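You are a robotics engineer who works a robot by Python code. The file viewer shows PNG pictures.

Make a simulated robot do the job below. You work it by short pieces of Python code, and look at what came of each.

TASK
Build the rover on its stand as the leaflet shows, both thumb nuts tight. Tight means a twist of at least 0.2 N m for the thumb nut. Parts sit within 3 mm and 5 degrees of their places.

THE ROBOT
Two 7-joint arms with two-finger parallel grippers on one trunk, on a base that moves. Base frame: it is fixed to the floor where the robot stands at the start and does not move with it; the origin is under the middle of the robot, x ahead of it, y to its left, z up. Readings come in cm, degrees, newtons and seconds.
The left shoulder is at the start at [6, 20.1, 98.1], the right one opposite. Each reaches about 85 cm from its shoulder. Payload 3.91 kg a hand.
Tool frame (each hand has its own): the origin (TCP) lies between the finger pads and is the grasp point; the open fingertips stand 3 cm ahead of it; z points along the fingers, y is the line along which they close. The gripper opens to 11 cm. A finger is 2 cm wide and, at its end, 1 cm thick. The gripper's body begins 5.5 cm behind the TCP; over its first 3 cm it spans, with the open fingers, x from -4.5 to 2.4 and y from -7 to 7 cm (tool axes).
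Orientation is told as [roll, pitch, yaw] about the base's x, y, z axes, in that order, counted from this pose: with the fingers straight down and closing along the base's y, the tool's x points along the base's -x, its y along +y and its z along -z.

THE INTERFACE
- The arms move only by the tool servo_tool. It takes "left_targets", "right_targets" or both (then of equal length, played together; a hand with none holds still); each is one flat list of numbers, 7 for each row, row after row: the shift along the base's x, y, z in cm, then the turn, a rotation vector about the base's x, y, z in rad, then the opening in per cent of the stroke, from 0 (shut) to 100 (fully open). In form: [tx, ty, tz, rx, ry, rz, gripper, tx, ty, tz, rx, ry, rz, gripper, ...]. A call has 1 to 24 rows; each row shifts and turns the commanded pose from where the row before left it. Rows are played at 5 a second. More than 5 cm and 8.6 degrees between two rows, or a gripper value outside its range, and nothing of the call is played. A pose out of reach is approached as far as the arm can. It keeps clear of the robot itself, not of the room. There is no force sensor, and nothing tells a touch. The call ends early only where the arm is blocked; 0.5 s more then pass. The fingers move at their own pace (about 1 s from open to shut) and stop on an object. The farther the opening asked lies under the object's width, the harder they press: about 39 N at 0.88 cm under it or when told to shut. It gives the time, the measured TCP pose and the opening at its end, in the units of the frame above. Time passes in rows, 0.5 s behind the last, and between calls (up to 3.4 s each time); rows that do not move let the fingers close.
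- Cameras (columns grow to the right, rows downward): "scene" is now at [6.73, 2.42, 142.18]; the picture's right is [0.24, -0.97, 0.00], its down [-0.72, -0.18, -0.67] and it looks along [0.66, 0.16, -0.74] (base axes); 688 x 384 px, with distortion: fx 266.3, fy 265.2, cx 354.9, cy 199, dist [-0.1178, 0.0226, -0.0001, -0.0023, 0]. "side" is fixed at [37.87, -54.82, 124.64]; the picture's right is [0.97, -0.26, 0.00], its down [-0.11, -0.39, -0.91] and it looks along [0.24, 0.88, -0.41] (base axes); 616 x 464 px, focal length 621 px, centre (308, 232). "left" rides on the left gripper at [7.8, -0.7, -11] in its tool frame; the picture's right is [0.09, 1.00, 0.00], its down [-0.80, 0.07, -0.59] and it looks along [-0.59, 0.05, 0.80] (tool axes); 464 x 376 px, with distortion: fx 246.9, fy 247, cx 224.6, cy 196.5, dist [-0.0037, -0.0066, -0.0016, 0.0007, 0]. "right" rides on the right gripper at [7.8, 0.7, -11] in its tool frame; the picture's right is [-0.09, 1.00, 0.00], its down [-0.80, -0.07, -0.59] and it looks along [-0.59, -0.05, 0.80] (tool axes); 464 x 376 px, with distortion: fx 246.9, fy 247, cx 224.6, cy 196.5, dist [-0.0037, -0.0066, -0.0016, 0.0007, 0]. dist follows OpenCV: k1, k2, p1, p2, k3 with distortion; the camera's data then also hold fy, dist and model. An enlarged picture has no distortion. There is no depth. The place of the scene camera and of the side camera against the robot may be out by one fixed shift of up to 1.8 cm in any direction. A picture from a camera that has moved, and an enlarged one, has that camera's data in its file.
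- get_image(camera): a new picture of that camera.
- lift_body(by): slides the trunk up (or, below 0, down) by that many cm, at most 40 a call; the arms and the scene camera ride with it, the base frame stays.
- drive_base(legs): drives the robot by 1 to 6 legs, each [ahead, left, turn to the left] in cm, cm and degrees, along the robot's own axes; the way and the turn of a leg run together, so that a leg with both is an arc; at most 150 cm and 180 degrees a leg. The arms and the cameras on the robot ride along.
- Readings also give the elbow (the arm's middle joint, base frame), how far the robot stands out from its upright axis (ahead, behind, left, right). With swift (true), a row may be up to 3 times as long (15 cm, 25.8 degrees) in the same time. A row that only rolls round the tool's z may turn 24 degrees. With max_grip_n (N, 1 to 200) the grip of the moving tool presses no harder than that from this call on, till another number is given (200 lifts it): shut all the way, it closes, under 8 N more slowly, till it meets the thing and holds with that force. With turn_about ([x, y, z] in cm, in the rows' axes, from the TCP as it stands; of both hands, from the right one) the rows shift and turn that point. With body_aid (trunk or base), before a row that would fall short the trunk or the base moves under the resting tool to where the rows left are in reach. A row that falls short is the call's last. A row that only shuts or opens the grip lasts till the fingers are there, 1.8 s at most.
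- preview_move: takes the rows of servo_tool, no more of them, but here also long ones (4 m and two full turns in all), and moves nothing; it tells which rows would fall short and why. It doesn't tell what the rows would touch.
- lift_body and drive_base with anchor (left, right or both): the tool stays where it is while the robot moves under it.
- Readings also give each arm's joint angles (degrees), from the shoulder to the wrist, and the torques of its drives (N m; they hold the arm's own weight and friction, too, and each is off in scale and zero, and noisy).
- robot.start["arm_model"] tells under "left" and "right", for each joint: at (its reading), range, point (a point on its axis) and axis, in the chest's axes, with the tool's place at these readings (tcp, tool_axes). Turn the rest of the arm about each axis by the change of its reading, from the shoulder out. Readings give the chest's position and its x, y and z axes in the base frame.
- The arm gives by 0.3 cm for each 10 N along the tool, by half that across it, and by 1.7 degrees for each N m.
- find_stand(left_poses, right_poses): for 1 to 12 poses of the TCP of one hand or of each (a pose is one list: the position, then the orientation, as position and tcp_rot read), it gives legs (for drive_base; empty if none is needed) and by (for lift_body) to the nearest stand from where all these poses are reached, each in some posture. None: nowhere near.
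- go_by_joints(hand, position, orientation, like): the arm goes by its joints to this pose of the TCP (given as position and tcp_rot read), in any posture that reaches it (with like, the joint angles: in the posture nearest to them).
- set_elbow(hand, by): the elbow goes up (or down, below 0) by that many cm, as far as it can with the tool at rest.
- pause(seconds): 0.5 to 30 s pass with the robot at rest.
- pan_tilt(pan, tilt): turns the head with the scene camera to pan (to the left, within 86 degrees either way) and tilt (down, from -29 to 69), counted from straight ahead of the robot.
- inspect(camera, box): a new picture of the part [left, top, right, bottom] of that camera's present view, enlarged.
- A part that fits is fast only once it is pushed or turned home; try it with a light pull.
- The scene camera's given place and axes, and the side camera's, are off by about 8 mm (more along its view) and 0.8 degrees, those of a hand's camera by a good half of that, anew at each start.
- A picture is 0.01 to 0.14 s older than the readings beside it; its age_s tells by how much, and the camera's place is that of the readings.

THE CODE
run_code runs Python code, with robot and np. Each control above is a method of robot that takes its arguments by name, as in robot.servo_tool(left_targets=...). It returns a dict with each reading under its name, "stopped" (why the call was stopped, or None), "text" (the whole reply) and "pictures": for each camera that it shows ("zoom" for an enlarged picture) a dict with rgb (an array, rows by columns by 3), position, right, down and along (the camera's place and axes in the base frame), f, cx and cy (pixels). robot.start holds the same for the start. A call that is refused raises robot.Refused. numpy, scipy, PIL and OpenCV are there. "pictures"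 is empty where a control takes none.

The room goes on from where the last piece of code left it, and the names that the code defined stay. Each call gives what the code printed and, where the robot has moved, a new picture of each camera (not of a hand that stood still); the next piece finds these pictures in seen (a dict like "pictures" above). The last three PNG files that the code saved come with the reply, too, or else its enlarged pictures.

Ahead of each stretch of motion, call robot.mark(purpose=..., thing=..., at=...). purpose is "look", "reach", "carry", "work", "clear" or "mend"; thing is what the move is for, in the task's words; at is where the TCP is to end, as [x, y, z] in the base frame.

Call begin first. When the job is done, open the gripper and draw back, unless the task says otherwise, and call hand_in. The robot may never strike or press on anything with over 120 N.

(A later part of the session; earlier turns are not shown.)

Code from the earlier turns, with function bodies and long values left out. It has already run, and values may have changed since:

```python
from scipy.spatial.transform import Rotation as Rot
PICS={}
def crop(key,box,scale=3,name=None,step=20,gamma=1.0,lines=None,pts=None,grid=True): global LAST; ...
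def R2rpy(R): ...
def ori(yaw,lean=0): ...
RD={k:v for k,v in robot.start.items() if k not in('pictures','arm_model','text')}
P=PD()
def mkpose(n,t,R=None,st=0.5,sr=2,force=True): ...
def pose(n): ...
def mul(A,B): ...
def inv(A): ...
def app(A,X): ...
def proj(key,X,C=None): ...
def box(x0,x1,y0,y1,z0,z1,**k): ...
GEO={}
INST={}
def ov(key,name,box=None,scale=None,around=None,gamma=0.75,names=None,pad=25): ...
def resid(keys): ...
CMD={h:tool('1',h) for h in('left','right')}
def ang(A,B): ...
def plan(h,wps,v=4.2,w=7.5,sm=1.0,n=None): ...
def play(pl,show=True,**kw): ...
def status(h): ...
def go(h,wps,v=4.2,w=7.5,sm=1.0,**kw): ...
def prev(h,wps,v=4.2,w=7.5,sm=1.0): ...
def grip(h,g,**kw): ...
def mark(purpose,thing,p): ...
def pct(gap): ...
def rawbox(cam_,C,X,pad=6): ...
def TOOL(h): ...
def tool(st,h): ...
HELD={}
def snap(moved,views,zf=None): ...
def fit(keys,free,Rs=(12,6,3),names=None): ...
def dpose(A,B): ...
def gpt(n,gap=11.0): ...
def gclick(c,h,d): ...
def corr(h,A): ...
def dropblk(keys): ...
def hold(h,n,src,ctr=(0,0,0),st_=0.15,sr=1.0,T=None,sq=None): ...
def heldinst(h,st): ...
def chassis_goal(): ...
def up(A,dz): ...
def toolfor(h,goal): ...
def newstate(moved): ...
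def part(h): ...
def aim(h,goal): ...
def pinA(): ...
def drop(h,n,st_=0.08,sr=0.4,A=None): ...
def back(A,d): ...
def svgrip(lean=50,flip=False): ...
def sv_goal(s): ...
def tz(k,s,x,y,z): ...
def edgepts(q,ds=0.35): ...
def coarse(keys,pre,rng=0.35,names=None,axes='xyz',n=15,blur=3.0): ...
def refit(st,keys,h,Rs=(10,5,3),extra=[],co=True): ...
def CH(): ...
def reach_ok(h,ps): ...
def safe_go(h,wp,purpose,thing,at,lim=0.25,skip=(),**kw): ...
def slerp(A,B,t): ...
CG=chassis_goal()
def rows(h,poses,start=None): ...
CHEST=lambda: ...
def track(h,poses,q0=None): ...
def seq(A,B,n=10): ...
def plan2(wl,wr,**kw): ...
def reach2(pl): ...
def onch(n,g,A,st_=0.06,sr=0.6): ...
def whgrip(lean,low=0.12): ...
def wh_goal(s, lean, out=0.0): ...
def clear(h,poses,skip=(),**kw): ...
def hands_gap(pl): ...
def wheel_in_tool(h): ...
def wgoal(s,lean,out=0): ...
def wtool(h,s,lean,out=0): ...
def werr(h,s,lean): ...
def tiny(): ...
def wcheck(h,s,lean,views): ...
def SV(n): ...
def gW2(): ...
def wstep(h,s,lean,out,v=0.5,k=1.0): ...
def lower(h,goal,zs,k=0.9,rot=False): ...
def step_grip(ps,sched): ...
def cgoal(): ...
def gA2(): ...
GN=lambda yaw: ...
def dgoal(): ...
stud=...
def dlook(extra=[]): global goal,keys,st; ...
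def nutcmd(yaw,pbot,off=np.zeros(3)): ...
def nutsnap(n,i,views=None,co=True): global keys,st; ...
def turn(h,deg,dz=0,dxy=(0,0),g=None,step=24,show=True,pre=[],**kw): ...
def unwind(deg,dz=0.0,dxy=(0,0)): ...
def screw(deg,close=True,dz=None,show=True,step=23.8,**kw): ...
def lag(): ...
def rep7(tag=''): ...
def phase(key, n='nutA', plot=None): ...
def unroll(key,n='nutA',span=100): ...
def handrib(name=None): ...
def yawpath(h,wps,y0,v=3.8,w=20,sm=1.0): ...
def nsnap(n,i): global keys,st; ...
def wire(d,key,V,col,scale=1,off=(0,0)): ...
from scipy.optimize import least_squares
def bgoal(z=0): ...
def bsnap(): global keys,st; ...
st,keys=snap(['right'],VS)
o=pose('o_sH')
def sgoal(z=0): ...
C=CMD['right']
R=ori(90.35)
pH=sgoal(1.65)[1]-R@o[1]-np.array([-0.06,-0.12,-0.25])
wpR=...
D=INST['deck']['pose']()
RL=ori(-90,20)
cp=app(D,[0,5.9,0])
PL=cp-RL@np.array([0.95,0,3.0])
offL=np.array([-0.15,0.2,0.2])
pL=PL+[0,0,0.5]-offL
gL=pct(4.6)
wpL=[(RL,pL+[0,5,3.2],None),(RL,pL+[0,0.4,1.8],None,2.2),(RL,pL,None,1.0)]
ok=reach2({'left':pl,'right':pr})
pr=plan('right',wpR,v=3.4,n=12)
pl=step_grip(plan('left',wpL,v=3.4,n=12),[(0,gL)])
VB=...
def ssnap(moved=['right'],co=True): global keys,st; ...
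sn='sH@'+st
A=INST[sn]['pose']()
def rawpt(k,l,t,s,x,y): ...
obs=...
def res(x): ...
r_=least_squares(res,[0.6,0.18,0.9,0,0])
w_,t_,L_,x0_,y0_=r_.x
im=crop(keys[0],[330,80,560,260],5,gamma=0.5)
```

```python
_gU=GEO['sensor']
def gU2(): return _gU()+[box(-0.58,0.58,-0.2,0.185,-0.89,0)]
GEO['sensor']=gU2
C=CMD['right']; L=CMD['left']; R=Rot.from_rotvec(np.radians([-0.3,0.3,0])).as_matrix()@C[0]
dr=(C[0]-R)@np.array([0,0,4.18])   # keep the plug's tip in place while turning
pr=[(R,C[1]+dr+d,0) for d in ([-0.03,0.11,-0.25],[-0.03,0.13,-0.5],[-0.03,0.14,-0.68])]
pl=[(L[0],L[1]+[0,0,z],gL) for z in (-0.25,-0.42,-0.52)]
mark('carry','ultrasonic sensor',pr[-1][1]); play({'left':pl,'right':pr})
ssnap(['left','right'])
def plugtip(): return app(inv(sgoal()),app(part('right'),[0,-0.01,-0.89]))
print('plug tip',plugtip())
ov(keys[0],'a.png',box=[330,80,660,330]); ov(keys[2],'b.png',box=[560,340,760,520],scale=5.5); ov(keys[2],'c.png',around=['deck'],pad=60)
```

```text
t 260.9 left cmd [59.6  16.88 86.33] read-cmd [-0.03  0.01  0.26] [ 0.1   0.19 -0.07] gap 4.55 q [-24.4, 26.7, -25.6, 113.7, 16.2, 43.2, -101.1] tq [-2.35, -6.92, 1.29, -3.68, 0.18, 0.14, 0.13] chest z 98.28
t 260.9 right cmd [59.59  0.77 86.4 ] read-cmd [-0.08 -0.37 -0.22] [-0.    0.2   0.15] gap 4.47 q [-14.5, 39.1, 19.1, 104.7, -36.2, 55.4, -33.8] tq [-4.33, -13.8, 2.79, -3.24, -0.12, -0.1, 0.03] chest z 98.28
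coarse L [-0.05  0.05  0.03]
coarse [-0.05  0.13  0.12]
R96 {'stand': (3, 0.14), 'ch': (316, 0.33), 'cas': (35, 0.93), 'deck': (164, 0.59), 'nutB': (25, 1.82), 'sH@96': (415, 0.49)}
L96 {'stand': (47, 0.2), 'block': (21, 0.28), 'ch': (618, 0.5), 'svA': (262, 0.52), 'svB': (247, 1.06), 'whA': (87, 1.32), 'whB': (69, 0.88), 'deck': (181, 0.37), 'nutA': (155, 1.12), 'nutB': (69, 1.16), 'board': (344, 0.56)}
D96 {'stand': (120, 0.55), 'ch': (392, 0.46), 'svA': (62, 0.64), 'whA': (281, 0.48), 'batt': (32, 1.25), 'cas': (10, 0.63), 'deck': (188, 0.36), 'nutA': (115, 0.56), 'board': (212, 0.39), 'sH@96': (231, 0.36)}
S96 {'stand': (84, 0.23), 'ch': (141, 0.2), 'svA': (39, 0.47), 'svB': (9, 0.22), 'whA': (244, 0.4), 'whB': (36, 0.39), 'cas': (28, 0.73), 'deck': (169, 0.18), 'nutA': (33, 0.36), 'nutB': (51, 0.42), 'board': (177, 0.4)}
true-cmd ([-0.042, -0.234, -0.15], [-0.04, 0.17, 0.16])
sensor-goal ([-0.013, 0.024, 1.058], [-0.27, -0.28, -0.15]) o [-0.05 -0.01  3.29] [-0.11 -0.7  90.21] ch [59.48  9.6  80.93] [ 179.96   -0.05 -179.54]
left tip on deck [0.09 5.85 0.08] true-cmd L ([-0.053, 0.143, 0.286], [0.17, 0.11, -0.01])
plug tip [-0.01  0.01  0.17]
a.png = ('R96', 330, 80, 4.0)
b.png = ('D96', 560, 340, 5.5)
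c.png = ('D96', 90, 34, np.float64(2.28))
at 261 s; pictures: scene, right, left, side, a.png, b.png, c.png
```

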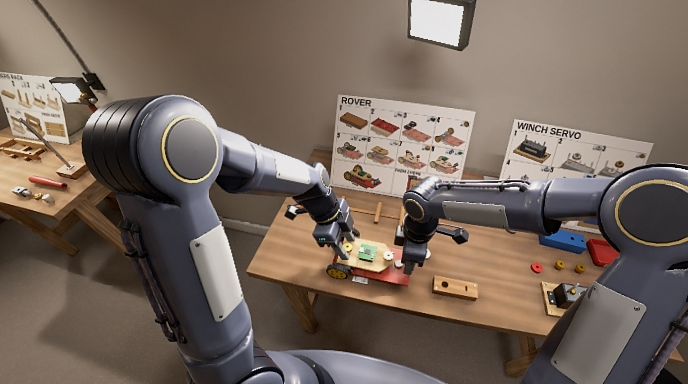

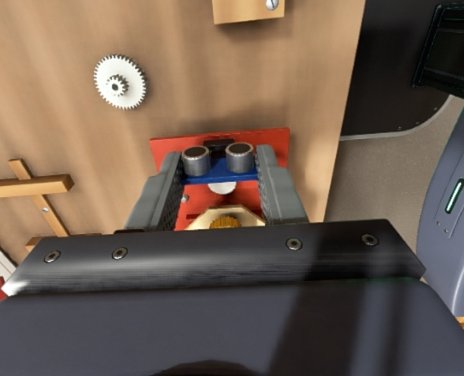

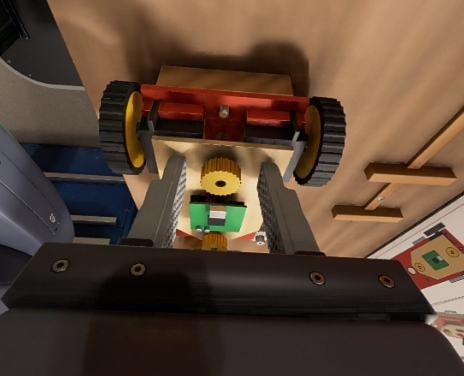

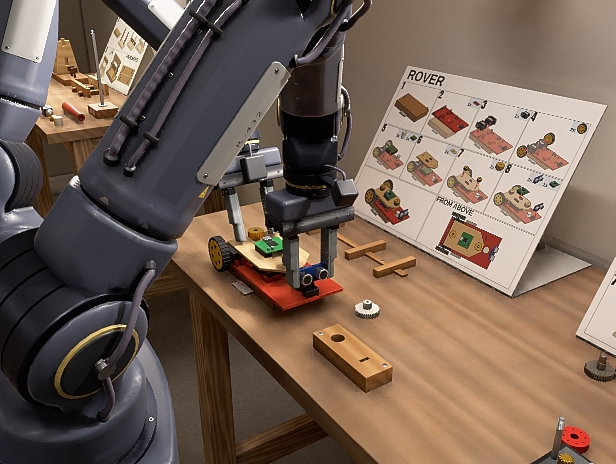

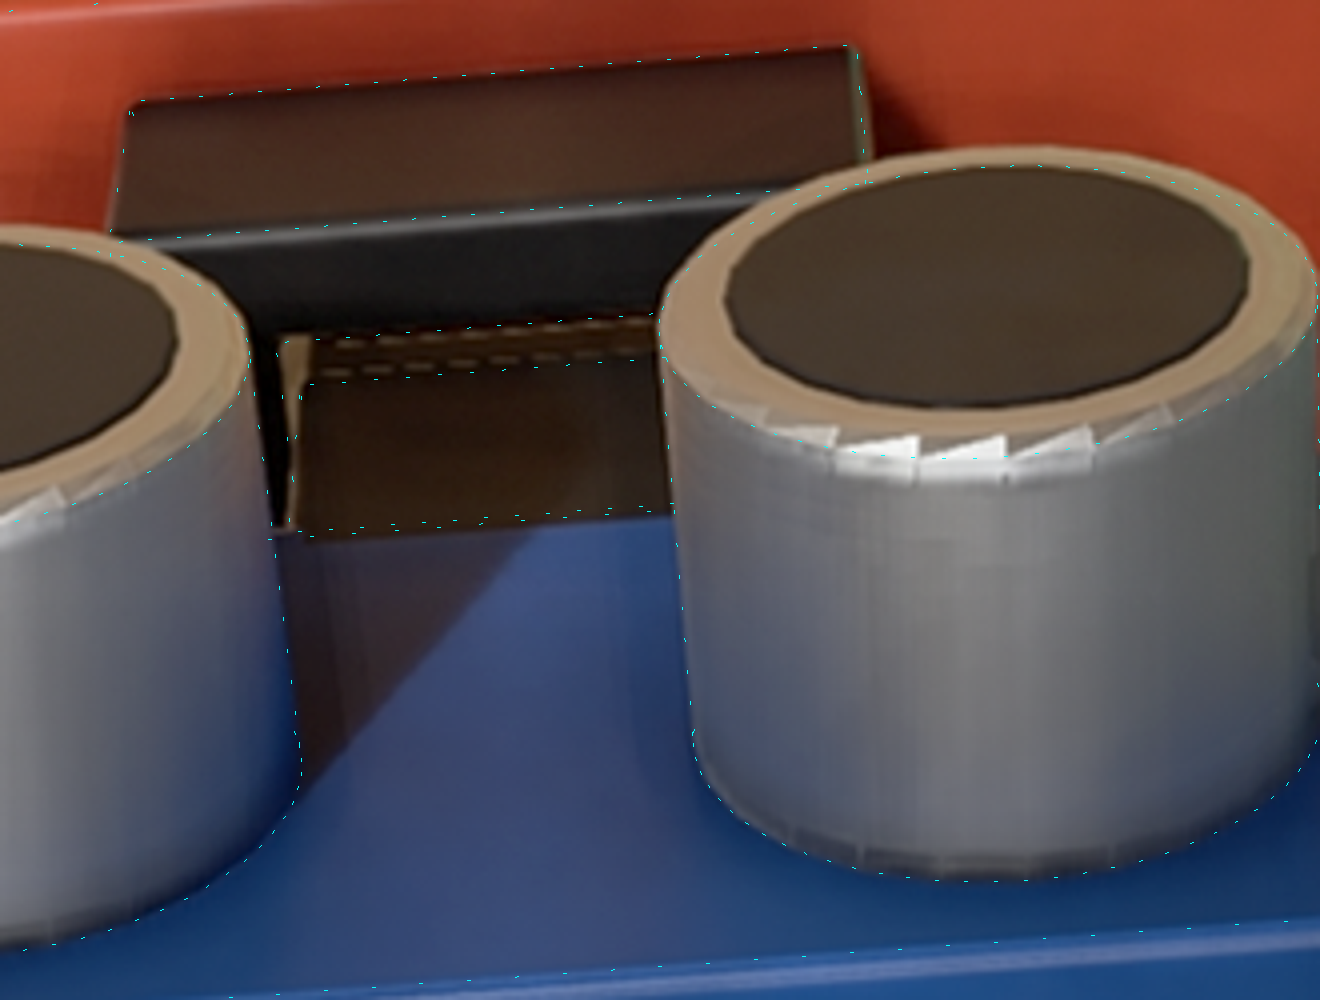

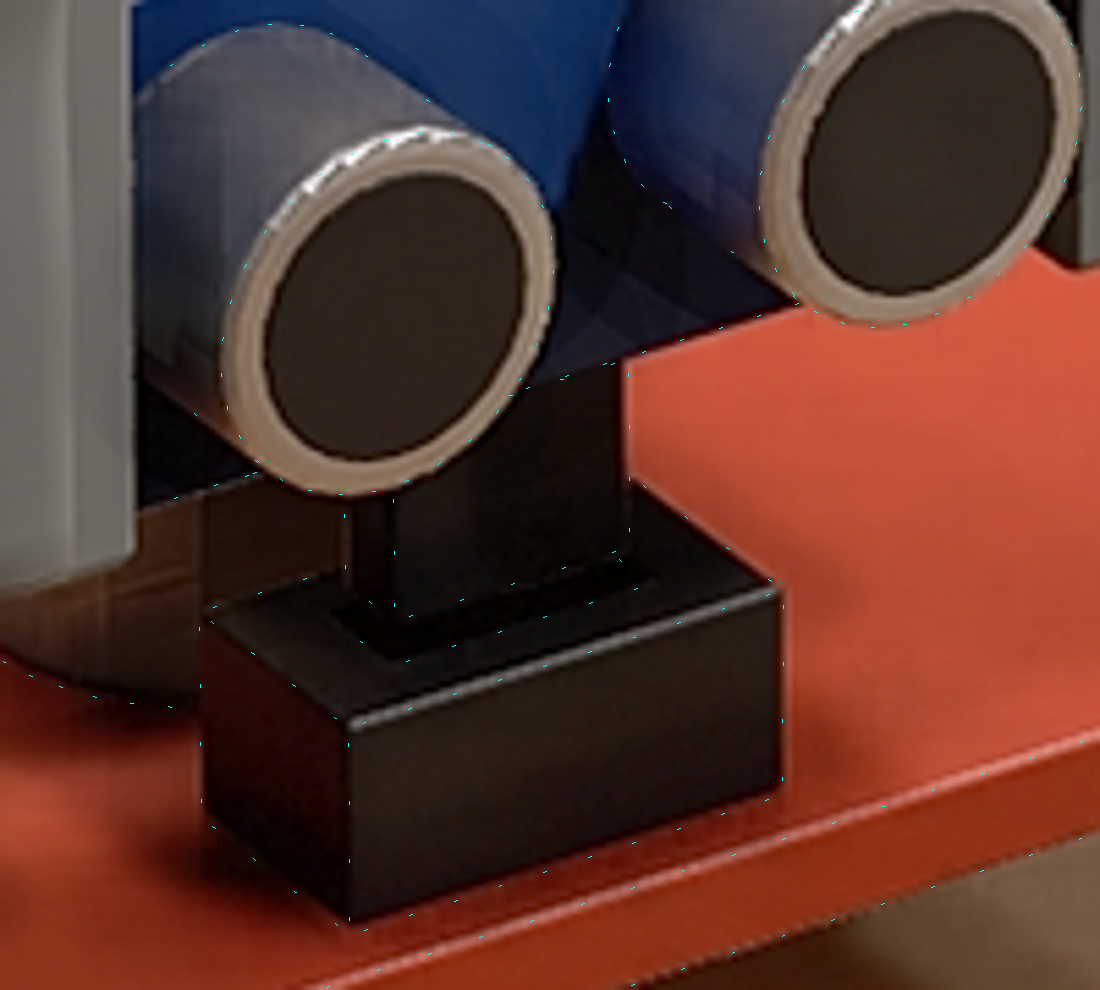

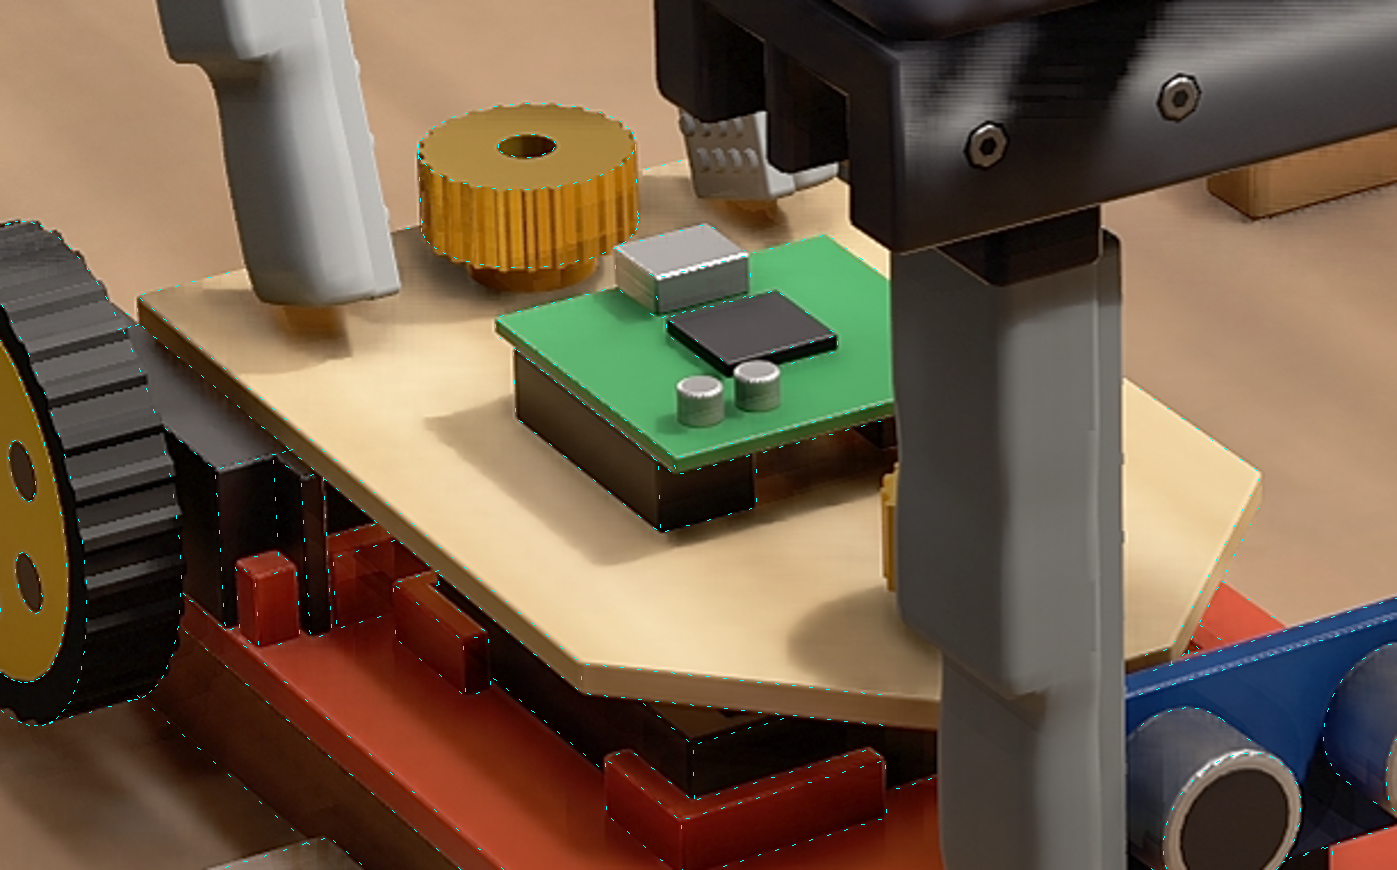

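```python
C=CMD['right']; L=CMD['left']
pr=[(C[0],C[1]+d,0) for d in ([0.0,0.0,-0.2],[0.005,0.0,-0.42],[0.01,0.01,-0.65])]
pl=[(L[0],L[1]+[0,0,z],gL) for z in (-0.06,-0.12,-0.12)]
mark('carry','ultrasonic sensor',pr[-1][1]); play({'left':pl,'right':pr})
ssnap(['left','right']); print('plug tip',plugtip())
ov(keys[2],'b.png',box=[560,340,760,520],scale=5.5)
```

```text
t 261.7 left cmd [59.6  16.88 86.21] read-cmd [-0.04  0.01  0.37] [ 0.1 -0.  -0. ] gap 4.55 q [-24.4, 26.6, -25.5, 113.8, 16.2, 43.0, -101.1] tq [-2.24, -6.18, 1.22, -2.44, 0.05, 0.29, 0.17] chest z 98.28
t 261.7 right cmd [59.6   0.78 85.75] read-cmd [-0.1  -0.28 -0.29] [-0.   -0.    0.25] gap 4.47 q [-14.6, 39.7, 18.6, 105.3, -37.0, 54.0, -33.2] tq [-4.28, -12.47, 2.85, -1.79, 0.22, 0.25, 0.03] chest z 98.28
coarse L [-0.05  0.03  0.03]
coarse [-0.03  0.05  0.1 ]
R97 {'stand': (3, 0.38), 'ch': (261, 0.44), 'cas': (52, 0.89), 'deck': (135, 0.37), 'nutB': (8, 2.12), 'sH@97': (403, 0.45)}
L97 {'stand': (52, 0.2), 'block': (21, 0.17), 'ch': (619, 0.51), 'svA': (264, 0.66), 'svB': (255, 1.16), 'whA': (82, 1.21), 'whB': (76, 1.18), 'deck': (181, 0.4), 'nutA': (153, 1.02), 'nutB': (67, 1.2), 'board': (348, 0.56), 'sH@97': (18, 0.62)}
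D97 {'stand': (121, 0.5), 'ch': (392, 0.48), 'svA': (63, 0.67), 'whA': (280, 0.44), 'batt': (28, 1.38), 'deck': (191, 0.38), 'nutA': (101, 0.58), 'board': (200, 0.41), 'sH@97': (213, 0.34)}
S97 {'stand': (80, 0.28), 'ch': (135, 0.17), 'svA': (39, 0.46), 'svB': (9, 0.18), 'whA': (243, 0.4), 'whB': (35, 0.44), 'cas': (26, 0.84), 'deck': (163, 0.17), 'nutA': (33, 0.4), 'nutB': (52, 0.36), 'board': (177, 0.45)}
true-cmd ([-0.082, -0.275, -0.15], [-0.01, -0.08, 0.16])
sensor-goal ([-0.03, -0.008, 0.395], [-0.51, -0.39, -0.11]) o [-0.05 -0.01  3.3 ] [ 0.17 -0.57 90.17] ch [59.48  9.6  80.93] [ 179.96   -0.04 -179.54]
left tip on deck [0.09 5.85 0.07] true-cmd L ([-0.061, 0.141, 0.399], [0.14, 0.03, 0.02])
plug tip [-0.02 -0.03 -0.5 ]
b.png = ('D97', 560, 340, 5.5)
at 262 s; pictures: scene, right, side, b.png
```

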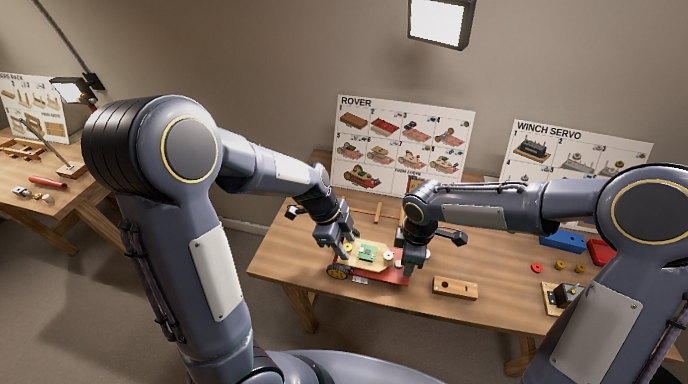

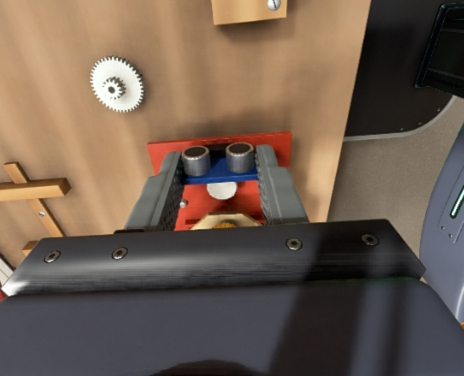

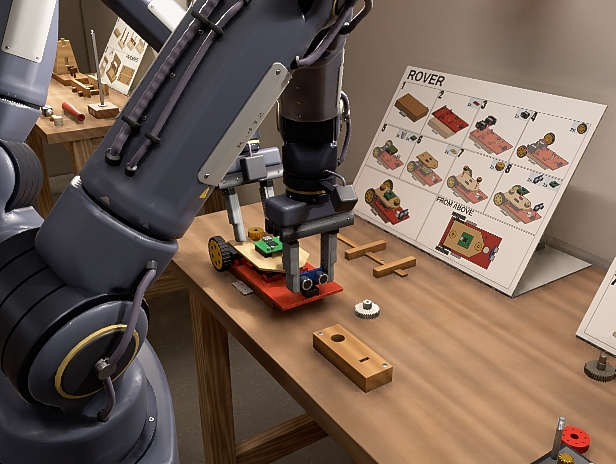

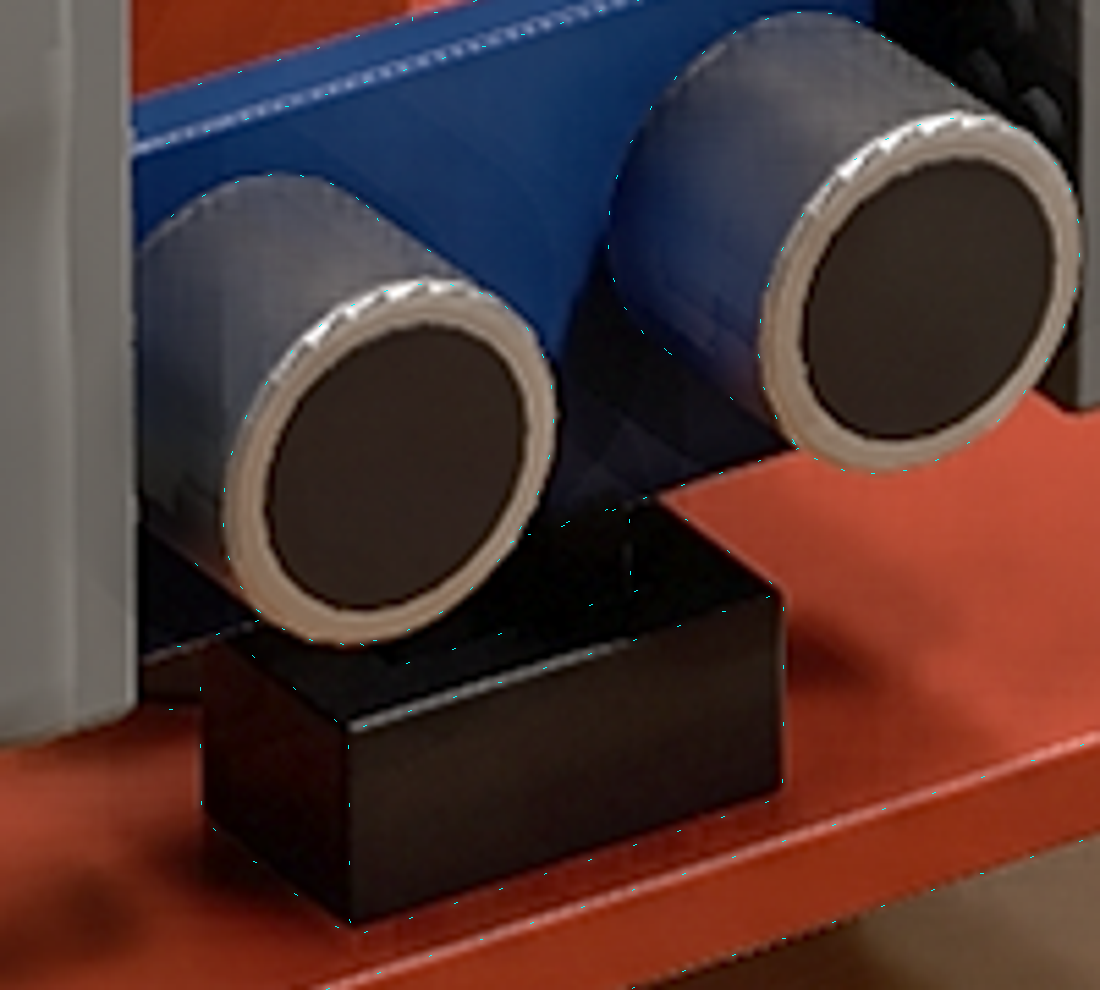

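```python
C=CMD['right']
pr=[(C[0],C[1]+d,0) for d in ([0.01,0.01,-0.25],[0.015,0.02,-0.5],[0.02,0.025,-0.72],[0.02,0.03,-0.9])]
mark('work','ultrasonic sensor',pr[-1][1]); play({'right':pr})
ssnap(['left','right']); print('plug tip',plugtip(), RD['left_joint torques'])
ov(keys[2],'b.png',box=[520,300,800,540],scale=4); ov(keys[0],'a.png',around=['sH@'+st],pad=160)
```

```text
t 262.7 right cmd [59.62  0.81 84.85] read-cmd [-0.04 -0.38  0.35] [ 0.3  -0.1   0.05] gap 4.47 q [-14.4, 40.1, 18.5, 105.3, -37.1, 53.5, -33.3] tq [-3.88, -5.48, 1.49, 0.04, 0.33, -0.35, 0.07] chest z 98.31
coarse L [0.08 0.05 0.12]
coarse [-0.    0.05  0.12]
R98 {'stand': (3, 0.41), 'ch': (229, 0.36), 'cas': (59, 0.88), 'deck': (124, 0.44), 'sH@98': (389, 0.42)}
L98 {'stand': (49, 0.18), 'block': (22, 0.24), 'ch': (618, 0.5), 'svA': (271, 0.57), 'svB': (244, 1.09), 'whA': (86, 1.27), 'whB': (70, 1.13), 'deck': (179, 0.4), 'nutA': (152, 1.05), 'nutB': (72, 1.23), 'board': (342, 0.6), 'sH@98': (18, 0.23)}
D98 {'stand': (120, 0.51), 'ch': (392, 0.48), 'svA': (62, 0.62), 'whA': (280, 0.47), 'batt': (29, 1.35), 'deck': (186, 0.4), 'nutA': (94, 0.57), 'nutB': (10, 0.34), 'board': (196, 0.39), 'sH@98': (202, 0.36)}
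S98 {'stand': (83, 0.29), 'ch': (136, 0.19), 'svA': (40, 0.49), 'svB': (8, 0.1), 'whA': (242, 0.38), 'whB': (35, 0.43), 'cas': (26, 0.78), 'deck': (161, 0.19), 'nutA': (32, 0.41), 'nutB': (52, 0.31), 'board': (177, 0.51)}
true-cmd ([-0.073, -0.315, 0.427], [0.3, -0.12, 0.13])
sensor-goal ([0.003, 0.01, 0.074], [0.14, -0.36, -0.11]) o [-0.06 -0.01  3.3 ] [-0.17 -0.51 90.14] ch [59.48  9.6  80.93] [ 179.96   -0.03 -179.55]
left tip on deck [0.05 5.83 0.07] true-cmd L ([-0.107, 0.123, 0.406], [0.17, -0.02, 0.0])
plug tip [ 0.01  0.   -0.82] [-2.19, -5.52, 1.38, -3.21, 0.15, 0.39, 0.14]
b.png = ('D98', 520, 300, 4)
a.png = ('R98', 82, 0, np.float64(1.77))
at 263 s; pictures: scene, side, b.png, a.png
```

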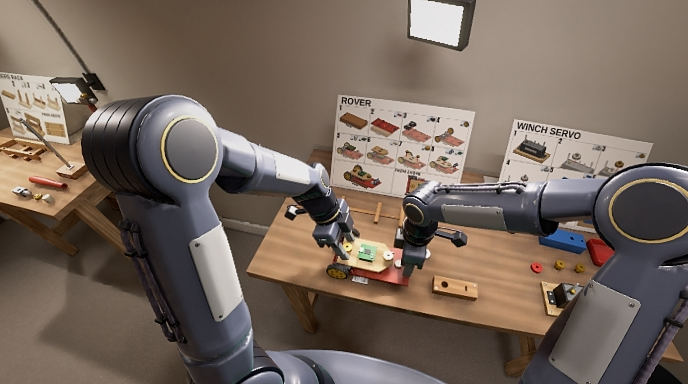

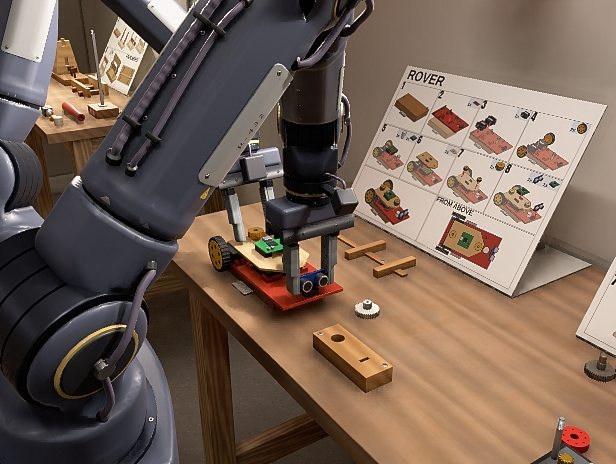

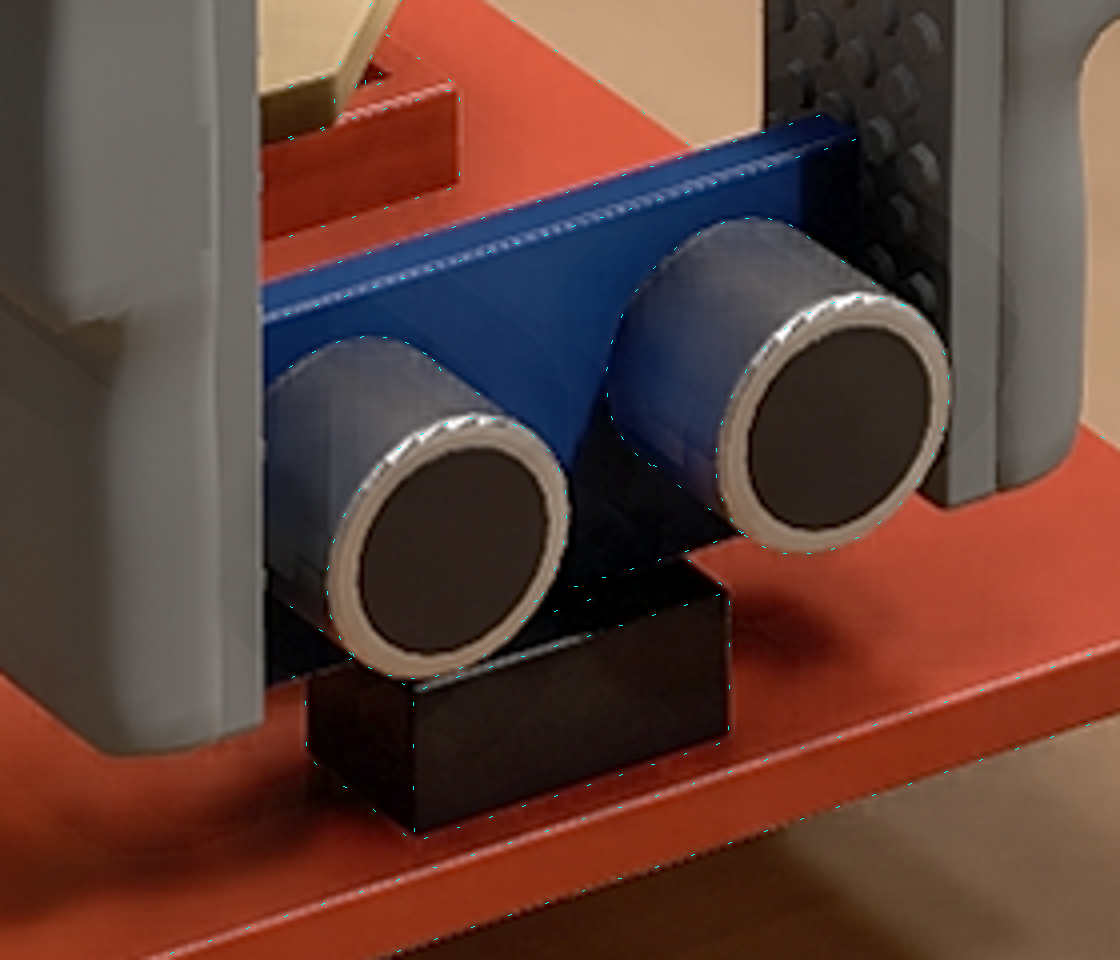

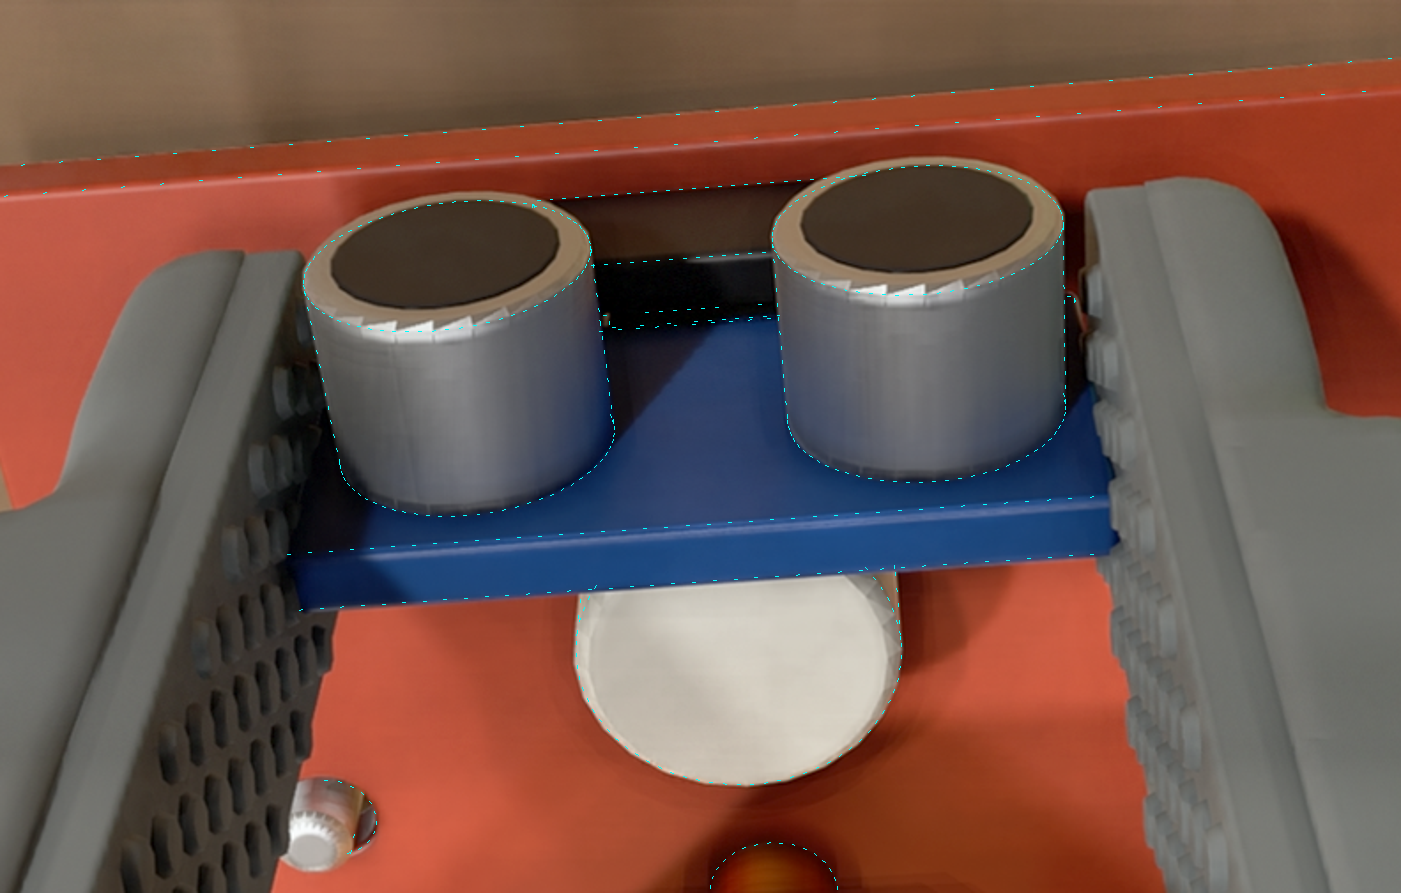

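```python
C=CMD['right']
pr=[(C[0],C[1]+d,0) for d in ([0,-0.03,0.5],[0,-0.06,0.97])]
mark('work','ultrasonic sensor',pr[-1][1]); play({'right':pr})
ssnap(['left','right'])
ov(keys[2],'b.png',around=['ch'],pad=20)
```

```text
t 263.6 right cmd [59.62  0.75 85.82] read-cmd [-0.12 -0.38 -0.42] [0.3  0.1  0.25] gap 4.47 q [-14.4, 39.6, 18.7, 105.2, -36.7, 54.1, -33.6] tq [-4.58, -14.68, 3.76, -2.22, 0.3, 0.51, -0.03] chest z 98.26
coarse L [-0.    0.03  0.03]
coarse [-0.    0.1  -0.15]
R99 {'ch': (231, 0.39), 'cas': (60, 0.89), 'deck': (124, 0.54), 'sH@99': (335, 1.28)}
L99 {'stand': (57, 0.23), 'block': (9, 0.46), 'ch': (618, 0.53), 'svA': (267, 0.62), 'svB': (248, 1.19), 'whA': (87, 1.17), 'whB': (89, 1.42), 'deck': (181, 0.56), 'nutA': (153, 0.99), 'nutB': (56, 1.47), 'board': (343, 0.52), 'sH@99': (7, 0.7)}
D99 {'stand': (122, 0.52), 'ch': (385, 0.5), 'svA': (63, 0.66), 'whA': (283, 0.47), 'batt': (29, 1.31), 'deck': (189, 0.29), 'nutA': (100, 0.66), 'nutB': (16, 0.41), 'board': (203, 0.38), 'sH@99': (118, 1.02)}
S99 {'stand': (86, 0.22), 'ch': (138, 0.22), 'svA': (39, 0.48), 'svB': (8, 0.23), 'whA': (243, 0.42), 'whB': (34, 0.4), 'cas': (24, 0.66), 'deck': (164, 0.17), 'nutA': (32, 0.39), 'nutB': (52, 0.42), 'board': (177, 0.42)}
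true-cmd ([-0.062, -0.236, -0.297], [0.33, 0.01, 0.19])
sensor-goal ([-0.007, 0.111, -0.134], [0.36, 0.42, 0.29]) o [-0.16 -0.    3.5 ] [ 0.37  0.09 89.8 ] ch [59.48  9.61 81.06] [-179.3     0.01 -179.55]
left tip on deck [0.02 5.82 0.06] true-cmd L ([-0.118, 0.152, 0.433], [0.11, 0.13, 0.01])
b.png = ('D99', 82, 94, np.float64(1.78))
at 264 s; pictures: scene, side, b.png
```

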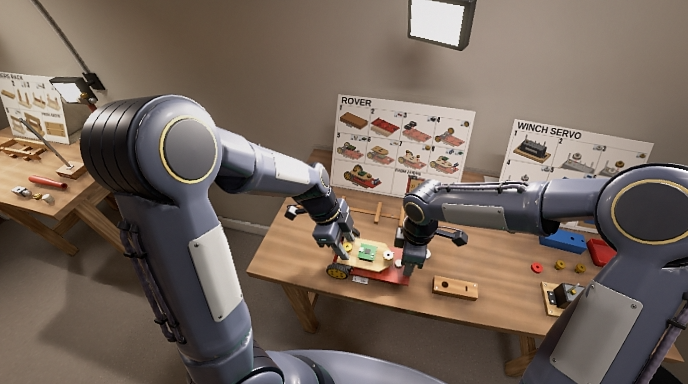

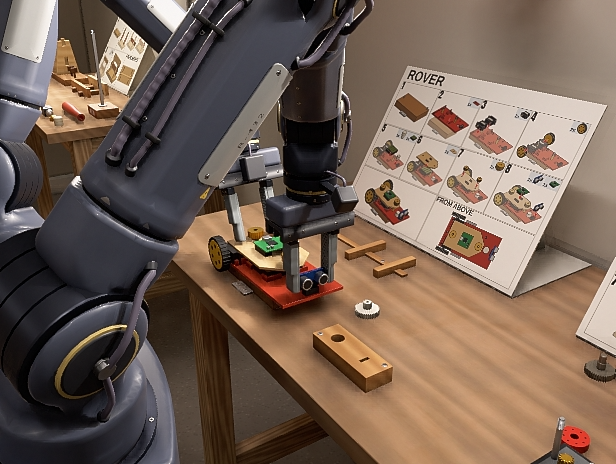

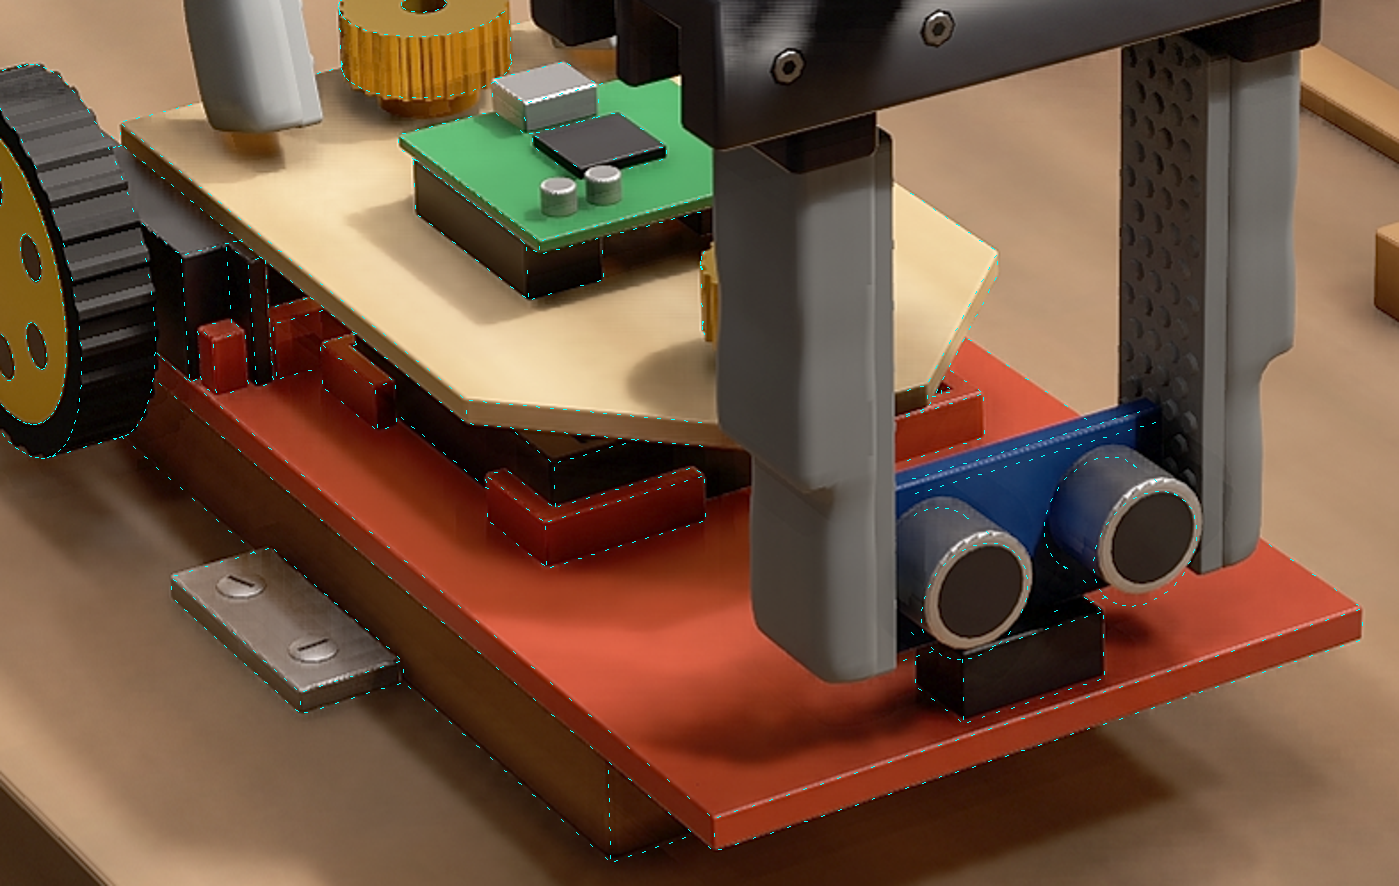

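```python
for a in 'xyzabc': pass
mkpose('o_sH',np.array([-0.06,-0.01,3.3]),o[0],0.03,0.5)
fit(keys,['Tr_'+st+'.','o_sH.','o_ch.'],Rs=(8,4,3)); e=dpose(part('right'),sgoal()); print('sensor-goal under pull',e,CH()[1],R2rpy(CH()[0]))
if abs(e[0][2]-0.074)<0.05:
    Sc=mul(inv(CH()),part('right')); C=CMD['right']; L=CMD['left']
    mark('clear','ultrasonic sensor',C[1]+[0,0,-0.5])
    play({'right':[(C[0],C[1]+[0,0.02,-0.3],0),(C[0],C[1]+[0,0.02,-0.5],0),(C[0],C[1]+[0,0.02,-0.5],pct(6.2))]})
    del HELD['right']; P['o_ch.z']-=0.125
    onch('sen','sensor',mul(CH(),Sc))
    C=CMD['right']; eR=np.array([55.0,-17.0,97.0]); eL=np.array([56.0,32.0,96.0])
    wpR=[(None,C[1]+[0,0,3.6],None,2.2),(None,C[1]+[-1,-4,8.0]),(None,eR)]
    wpL=[(None,L[1]+[0,0.5,3.2],None,2.0),(None,L[1]+[-1,5,7]),(None,eL)]
    pr=step_grip(plan('right',wpR,v=3.6,n=10),[(0,pct(6.2)),(3,90)]); pl=step_grip(plan('left',wpL,v=3.6,n=10),[(0,gL),(4,90)])
    bR=clear('right',pr); bL=clear('left',pl); print(hands_gap({'left':pl,'right':pr})); ok=reach2({'left':pl,'right':pr})
    if ok and all(v[0]>0.3 or v[1]<=2 for b in(bR,bL) for v in b.values()):
        mark('clear','rover',eR); play({'left':pl,'right':pr})
```

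```text
R99 {'ch': (232, 0.48), 'cas': (60, 0.93), 'deck': (124, 0.5), 'sH@99': (383, 0.41)}
L99 {'stand': (55, 0.19), 'block': (9, 0.43), 'ch': (618, 0.49), 'svA': (264, 0.65), 'svB': (243, 1.14), 'whA': (86, 1.13), 'whB': (84, 1.3), 'deck': (181, 0.51), 'nutA': (155, 1.07), 'nutB': (54, 1.39), 'board': (343, 0.52), 'sH@99': (18, 1.22)}
D99 {'stand': (122, 0.52), 'ch': (391, 0.48), 'svA': (63, 0.66), 'whA': (282, 0.48), 'batt': (30, 1.34), 'deck': (189, 0.31), 'nutA': (99, 0.67), 'nutB': (16, 0.36), 'board': (201, 0.39), 'sH@99': (204, 0.34)}
S99 {'stand': (86, 0.21), 'ch': (137, 0.23), 'svA': (39, 0.47), 'svB': (8, 0.22), 'whA': (242, 0.42), 'whB': (34, 0.41), 'cas': (24, 0.65), 'deck': (165, 0.17), 'nutA': (32, 0.37), 'nutB': (52, 0.37), 'board': (177, 0.44)}
sensor-goal under pull ([0.004, 0.001, 0.084], [0.7, -0.21, -0.1]) [59.48  9.61 81.07] [-179.28    0.   -179.55]
t 264.9 right cmd [59.62  0.77 85.32] read-cmd [-0.31 -0.3  -0.23] [ 0.1  -0.1   0.25] gap 6.2 q [-14.6, 40.1, 18.3, 105.7, -37.3, 53.3, -32.9] tq [-4.74, -13.58, 2.73, -3.58, -0.08, 0.02, 0.02] chest z 98.28
10 rows; clearance {('sen', 'tip'): (0.75, 0.5), ('sen', 'finger'): (0.75, 0.5)}
10 rows; clearance {('svA', 'tip'): (0.39, 0.5), ('deck', 'tip'): (-0.1, 0.5), ('nutA', 'tip'): (0.9, 0.5), ('nutA', 'finger'): (0.91, 0.5), ('svB', 'tip'): (0.35, 0.5)}
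[9.2, 9.5, 11.0, 14.4, 19.3, 24.8, 30.5, 36.3, 40.6, 42.1]
t 267.8 left cmd [56. 32. 96.] read-cmd [-0.23  0.28 -0.  ] [-0.1   0.19 -0.07] gap 9.89 q [-15.1, 7.3, -34.0, 106.7, 4.2, 67.5, -110.6] tq [-1.68, -4.41, 1.81, -5.33, 0.26, 0.09, 0.13] chest z 98.06
t 267.8 right cmd [ 55. -17.  97.] read-cmd [-0.28 -0.43 -0.19] [ 0.1  -0.1   0.15] gap 9.88 q [5.7, 5.9, 18.2, 114.1, -23.5, 66.9, -67.0] tq [-2.78, -7.5, 2.18, -4.32, -0.13, -0.11, 0.05] chest z 98.06
at 268 s; pictures: scene, right, left, side
```

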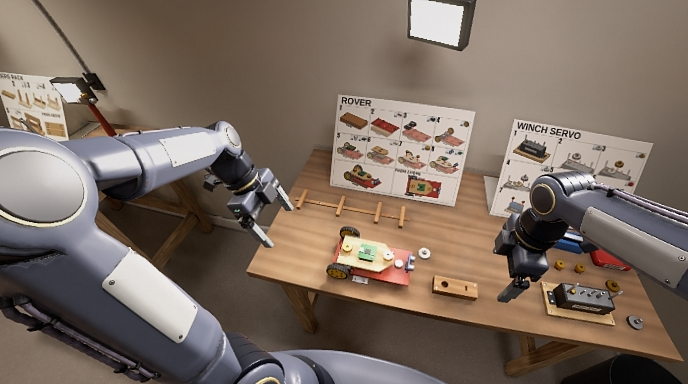

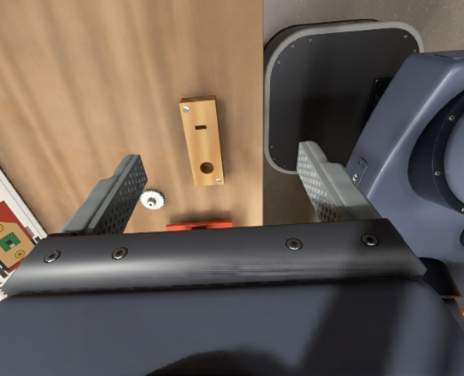

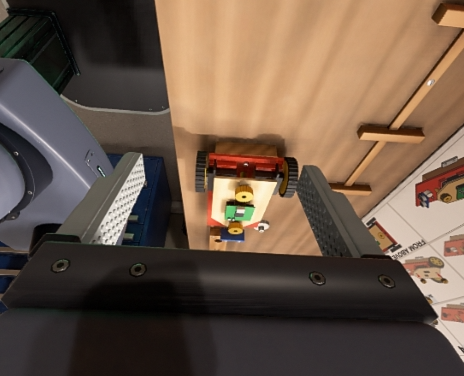

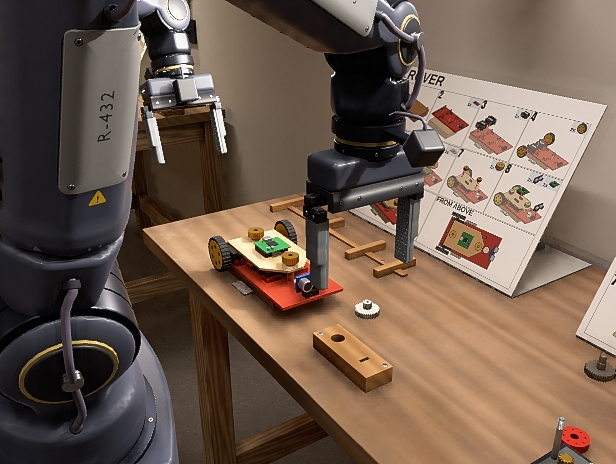

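```python
st,keys=snap(['left','right'],{'left':['ch','whA','whB','deck','sen'],'side':['ch','whA','whB','sen','nutA'],'scene':['ch','whA','whB','sen']})
coarse(keys,'Tl_%s'%st)
mkpose('o_sen',Sc[1],Sc[0],0.1,1.5)
fit(keys,['Tl_'+st+'.','H_'+st+'.','o_ch.'],Rs=(10,5,3))
fit(keys,['Tl_'+st+'.','H_'+st+'.','o_ch.','o_sen.','o_board.','o_deck.','o_nutA.z','o_nutB.z','o_whA.','o_whB.'],Rs=(5,3))
print('chassis',dpose(CH(),CG),'sensor',dpose(INST['sen']['pose'](),sgoal()),'board',dpose(INST['board']['pose'](),bgoal()),'deck',dpose(INST['deck']['pose'](),dgoal()))
print('nuts',INST['nutA']['pose']()[1]-stud(1),INST['nutB']['pose']()[1]-stud(2))
for n in('whA','whB','svA','svB','batt','cas'): print(n,pose('o_'+n)[1].round(2),R2rpy(pose('o_'+n)[0]))
for k,nm in zip(keys,['a.png','b.png','c.png']):
    Hh,Ww=PICS[k]['rgb'].shape[:2]; crop(k,[0,0,Ww,Hh],round(min(1300/Ww,1000/Hh),2),gamma=0.8).save(nm)
```

```text
L100 {'stand': (46, 0.64), 'block': (60, 0.2), 'ch': (369, 0.35), 'svA': (174, 0.45), 'svB': (147, 0.72), 'whA': (93, 0.99), 'whB': (120, 1.05), 'deck': (249, 0.28), 'nutA': (132, 0.47), 'nutB': (104, 0.68), 'board': (230, 0.55), 'sen': (114, 0.43)}
D100 {'stand': (125, 0.5), 'ch': (407, 0.41), 'svA': (63, 0.72), 'svB': (23, 0.05), 'whA': (285, 0.43), 'whB': (95, 1.0), 'batt': (35, 1.29), 'cas': (28, 0.51), 'deck': (247, 0.18), 'nutA': (115, 0.6), 'nutB': (129, 0.4), 'board': (251, 0.29), 'sen': (140, 0.56)}
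S100 {'stand': (85, 0.32), 'ch': (231, 0.31), 'svA': (45, 0.41), 'svB': (42, 0.45), 'whA': (243, 0.36), 'whB': (114, 0.43), 'cas': (48, 0.41), 'deck': (221, 0.09), 'nutA': (66, 0.47), 'nutB': (67, 0.47), 'board': (177, 0.42), 'sen': (110, 0.33)}
L100 {'stand': (49, 0.65), 'block': (60, 0.16), 'ch': (369, 0.33), 'svA': (178, 0.45), 'svB': (146, 0.71), 'whA': (108, 0.74), 'whB': (137, 0.33), 'deck': (249, 0.23), 'nutA': (132, 0.49), 'nutB': (104, 0.57), 'board': (230, 0.39), 'sen': (114, 0.35)}
D100 {'stand': (125, 0.5), 'ch': (412, 0.44), 'svA': (63, 0.7), 'svB': (23, 0.25), 'whA': (287, 0.4), 'whB': (97, 0.39), 'batt': (35, 1.26), 'cas': (28, 0.53), 'deck': (247, 0.19), 'nutA': (114, 0.62), 'nutB': (129, 0.36), 'board': (249, 0.34), 'sen': (144, 0.48)}
S100 {'stand': (85, 0.32), 'ch': (232, 0.32), 'svA': (47, 0.46), 'svB': (43, 0.42), 'whA': (244, 0.36), 'whB': (114, 0.35), 'cas': (48, 0.32), 'deck': (222, 0.09), 'nutA': (66, 0.48), 'nutB': (67, 0.46), 'board': (177, 0.45), 'sen': (111, 0.47)}
chassis ([-0.03, 0.034, 0.058], [0.02, 0.07, -0.49]) sensor ([-0.006, -0.013, 0.059], [0.24, 0.12, -0.3]) board ([-0.0, -0.015, 0.063], [0.02, 0.26, -0.27]) deck ([-0.025, -0.004, 0.033], [0.01, -0.06, -0.49])
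nuts [0.01 0.02 0.46] [-0.01 -0.02  0.47]
whA [0.01 0.98 5.28] [-180.     -0.03   58.18]
whB [-0.06  0.99  5.23] [-179.59   -0.95  -22.05]
svA [-1.23  6.7   0.99] [-91.87  89.56 -92.17]
svB [1.22 6.7  1.04] [ -2.9  -89.03   2.92]
batt [-0.02  0.33  0.08] [ 179.24   -0.12 -179.88]
cas [ 0.   -6.78  0.  ] [180.   0. 180.]
at 268 s; pictures: a.png, b.png, c.png
```

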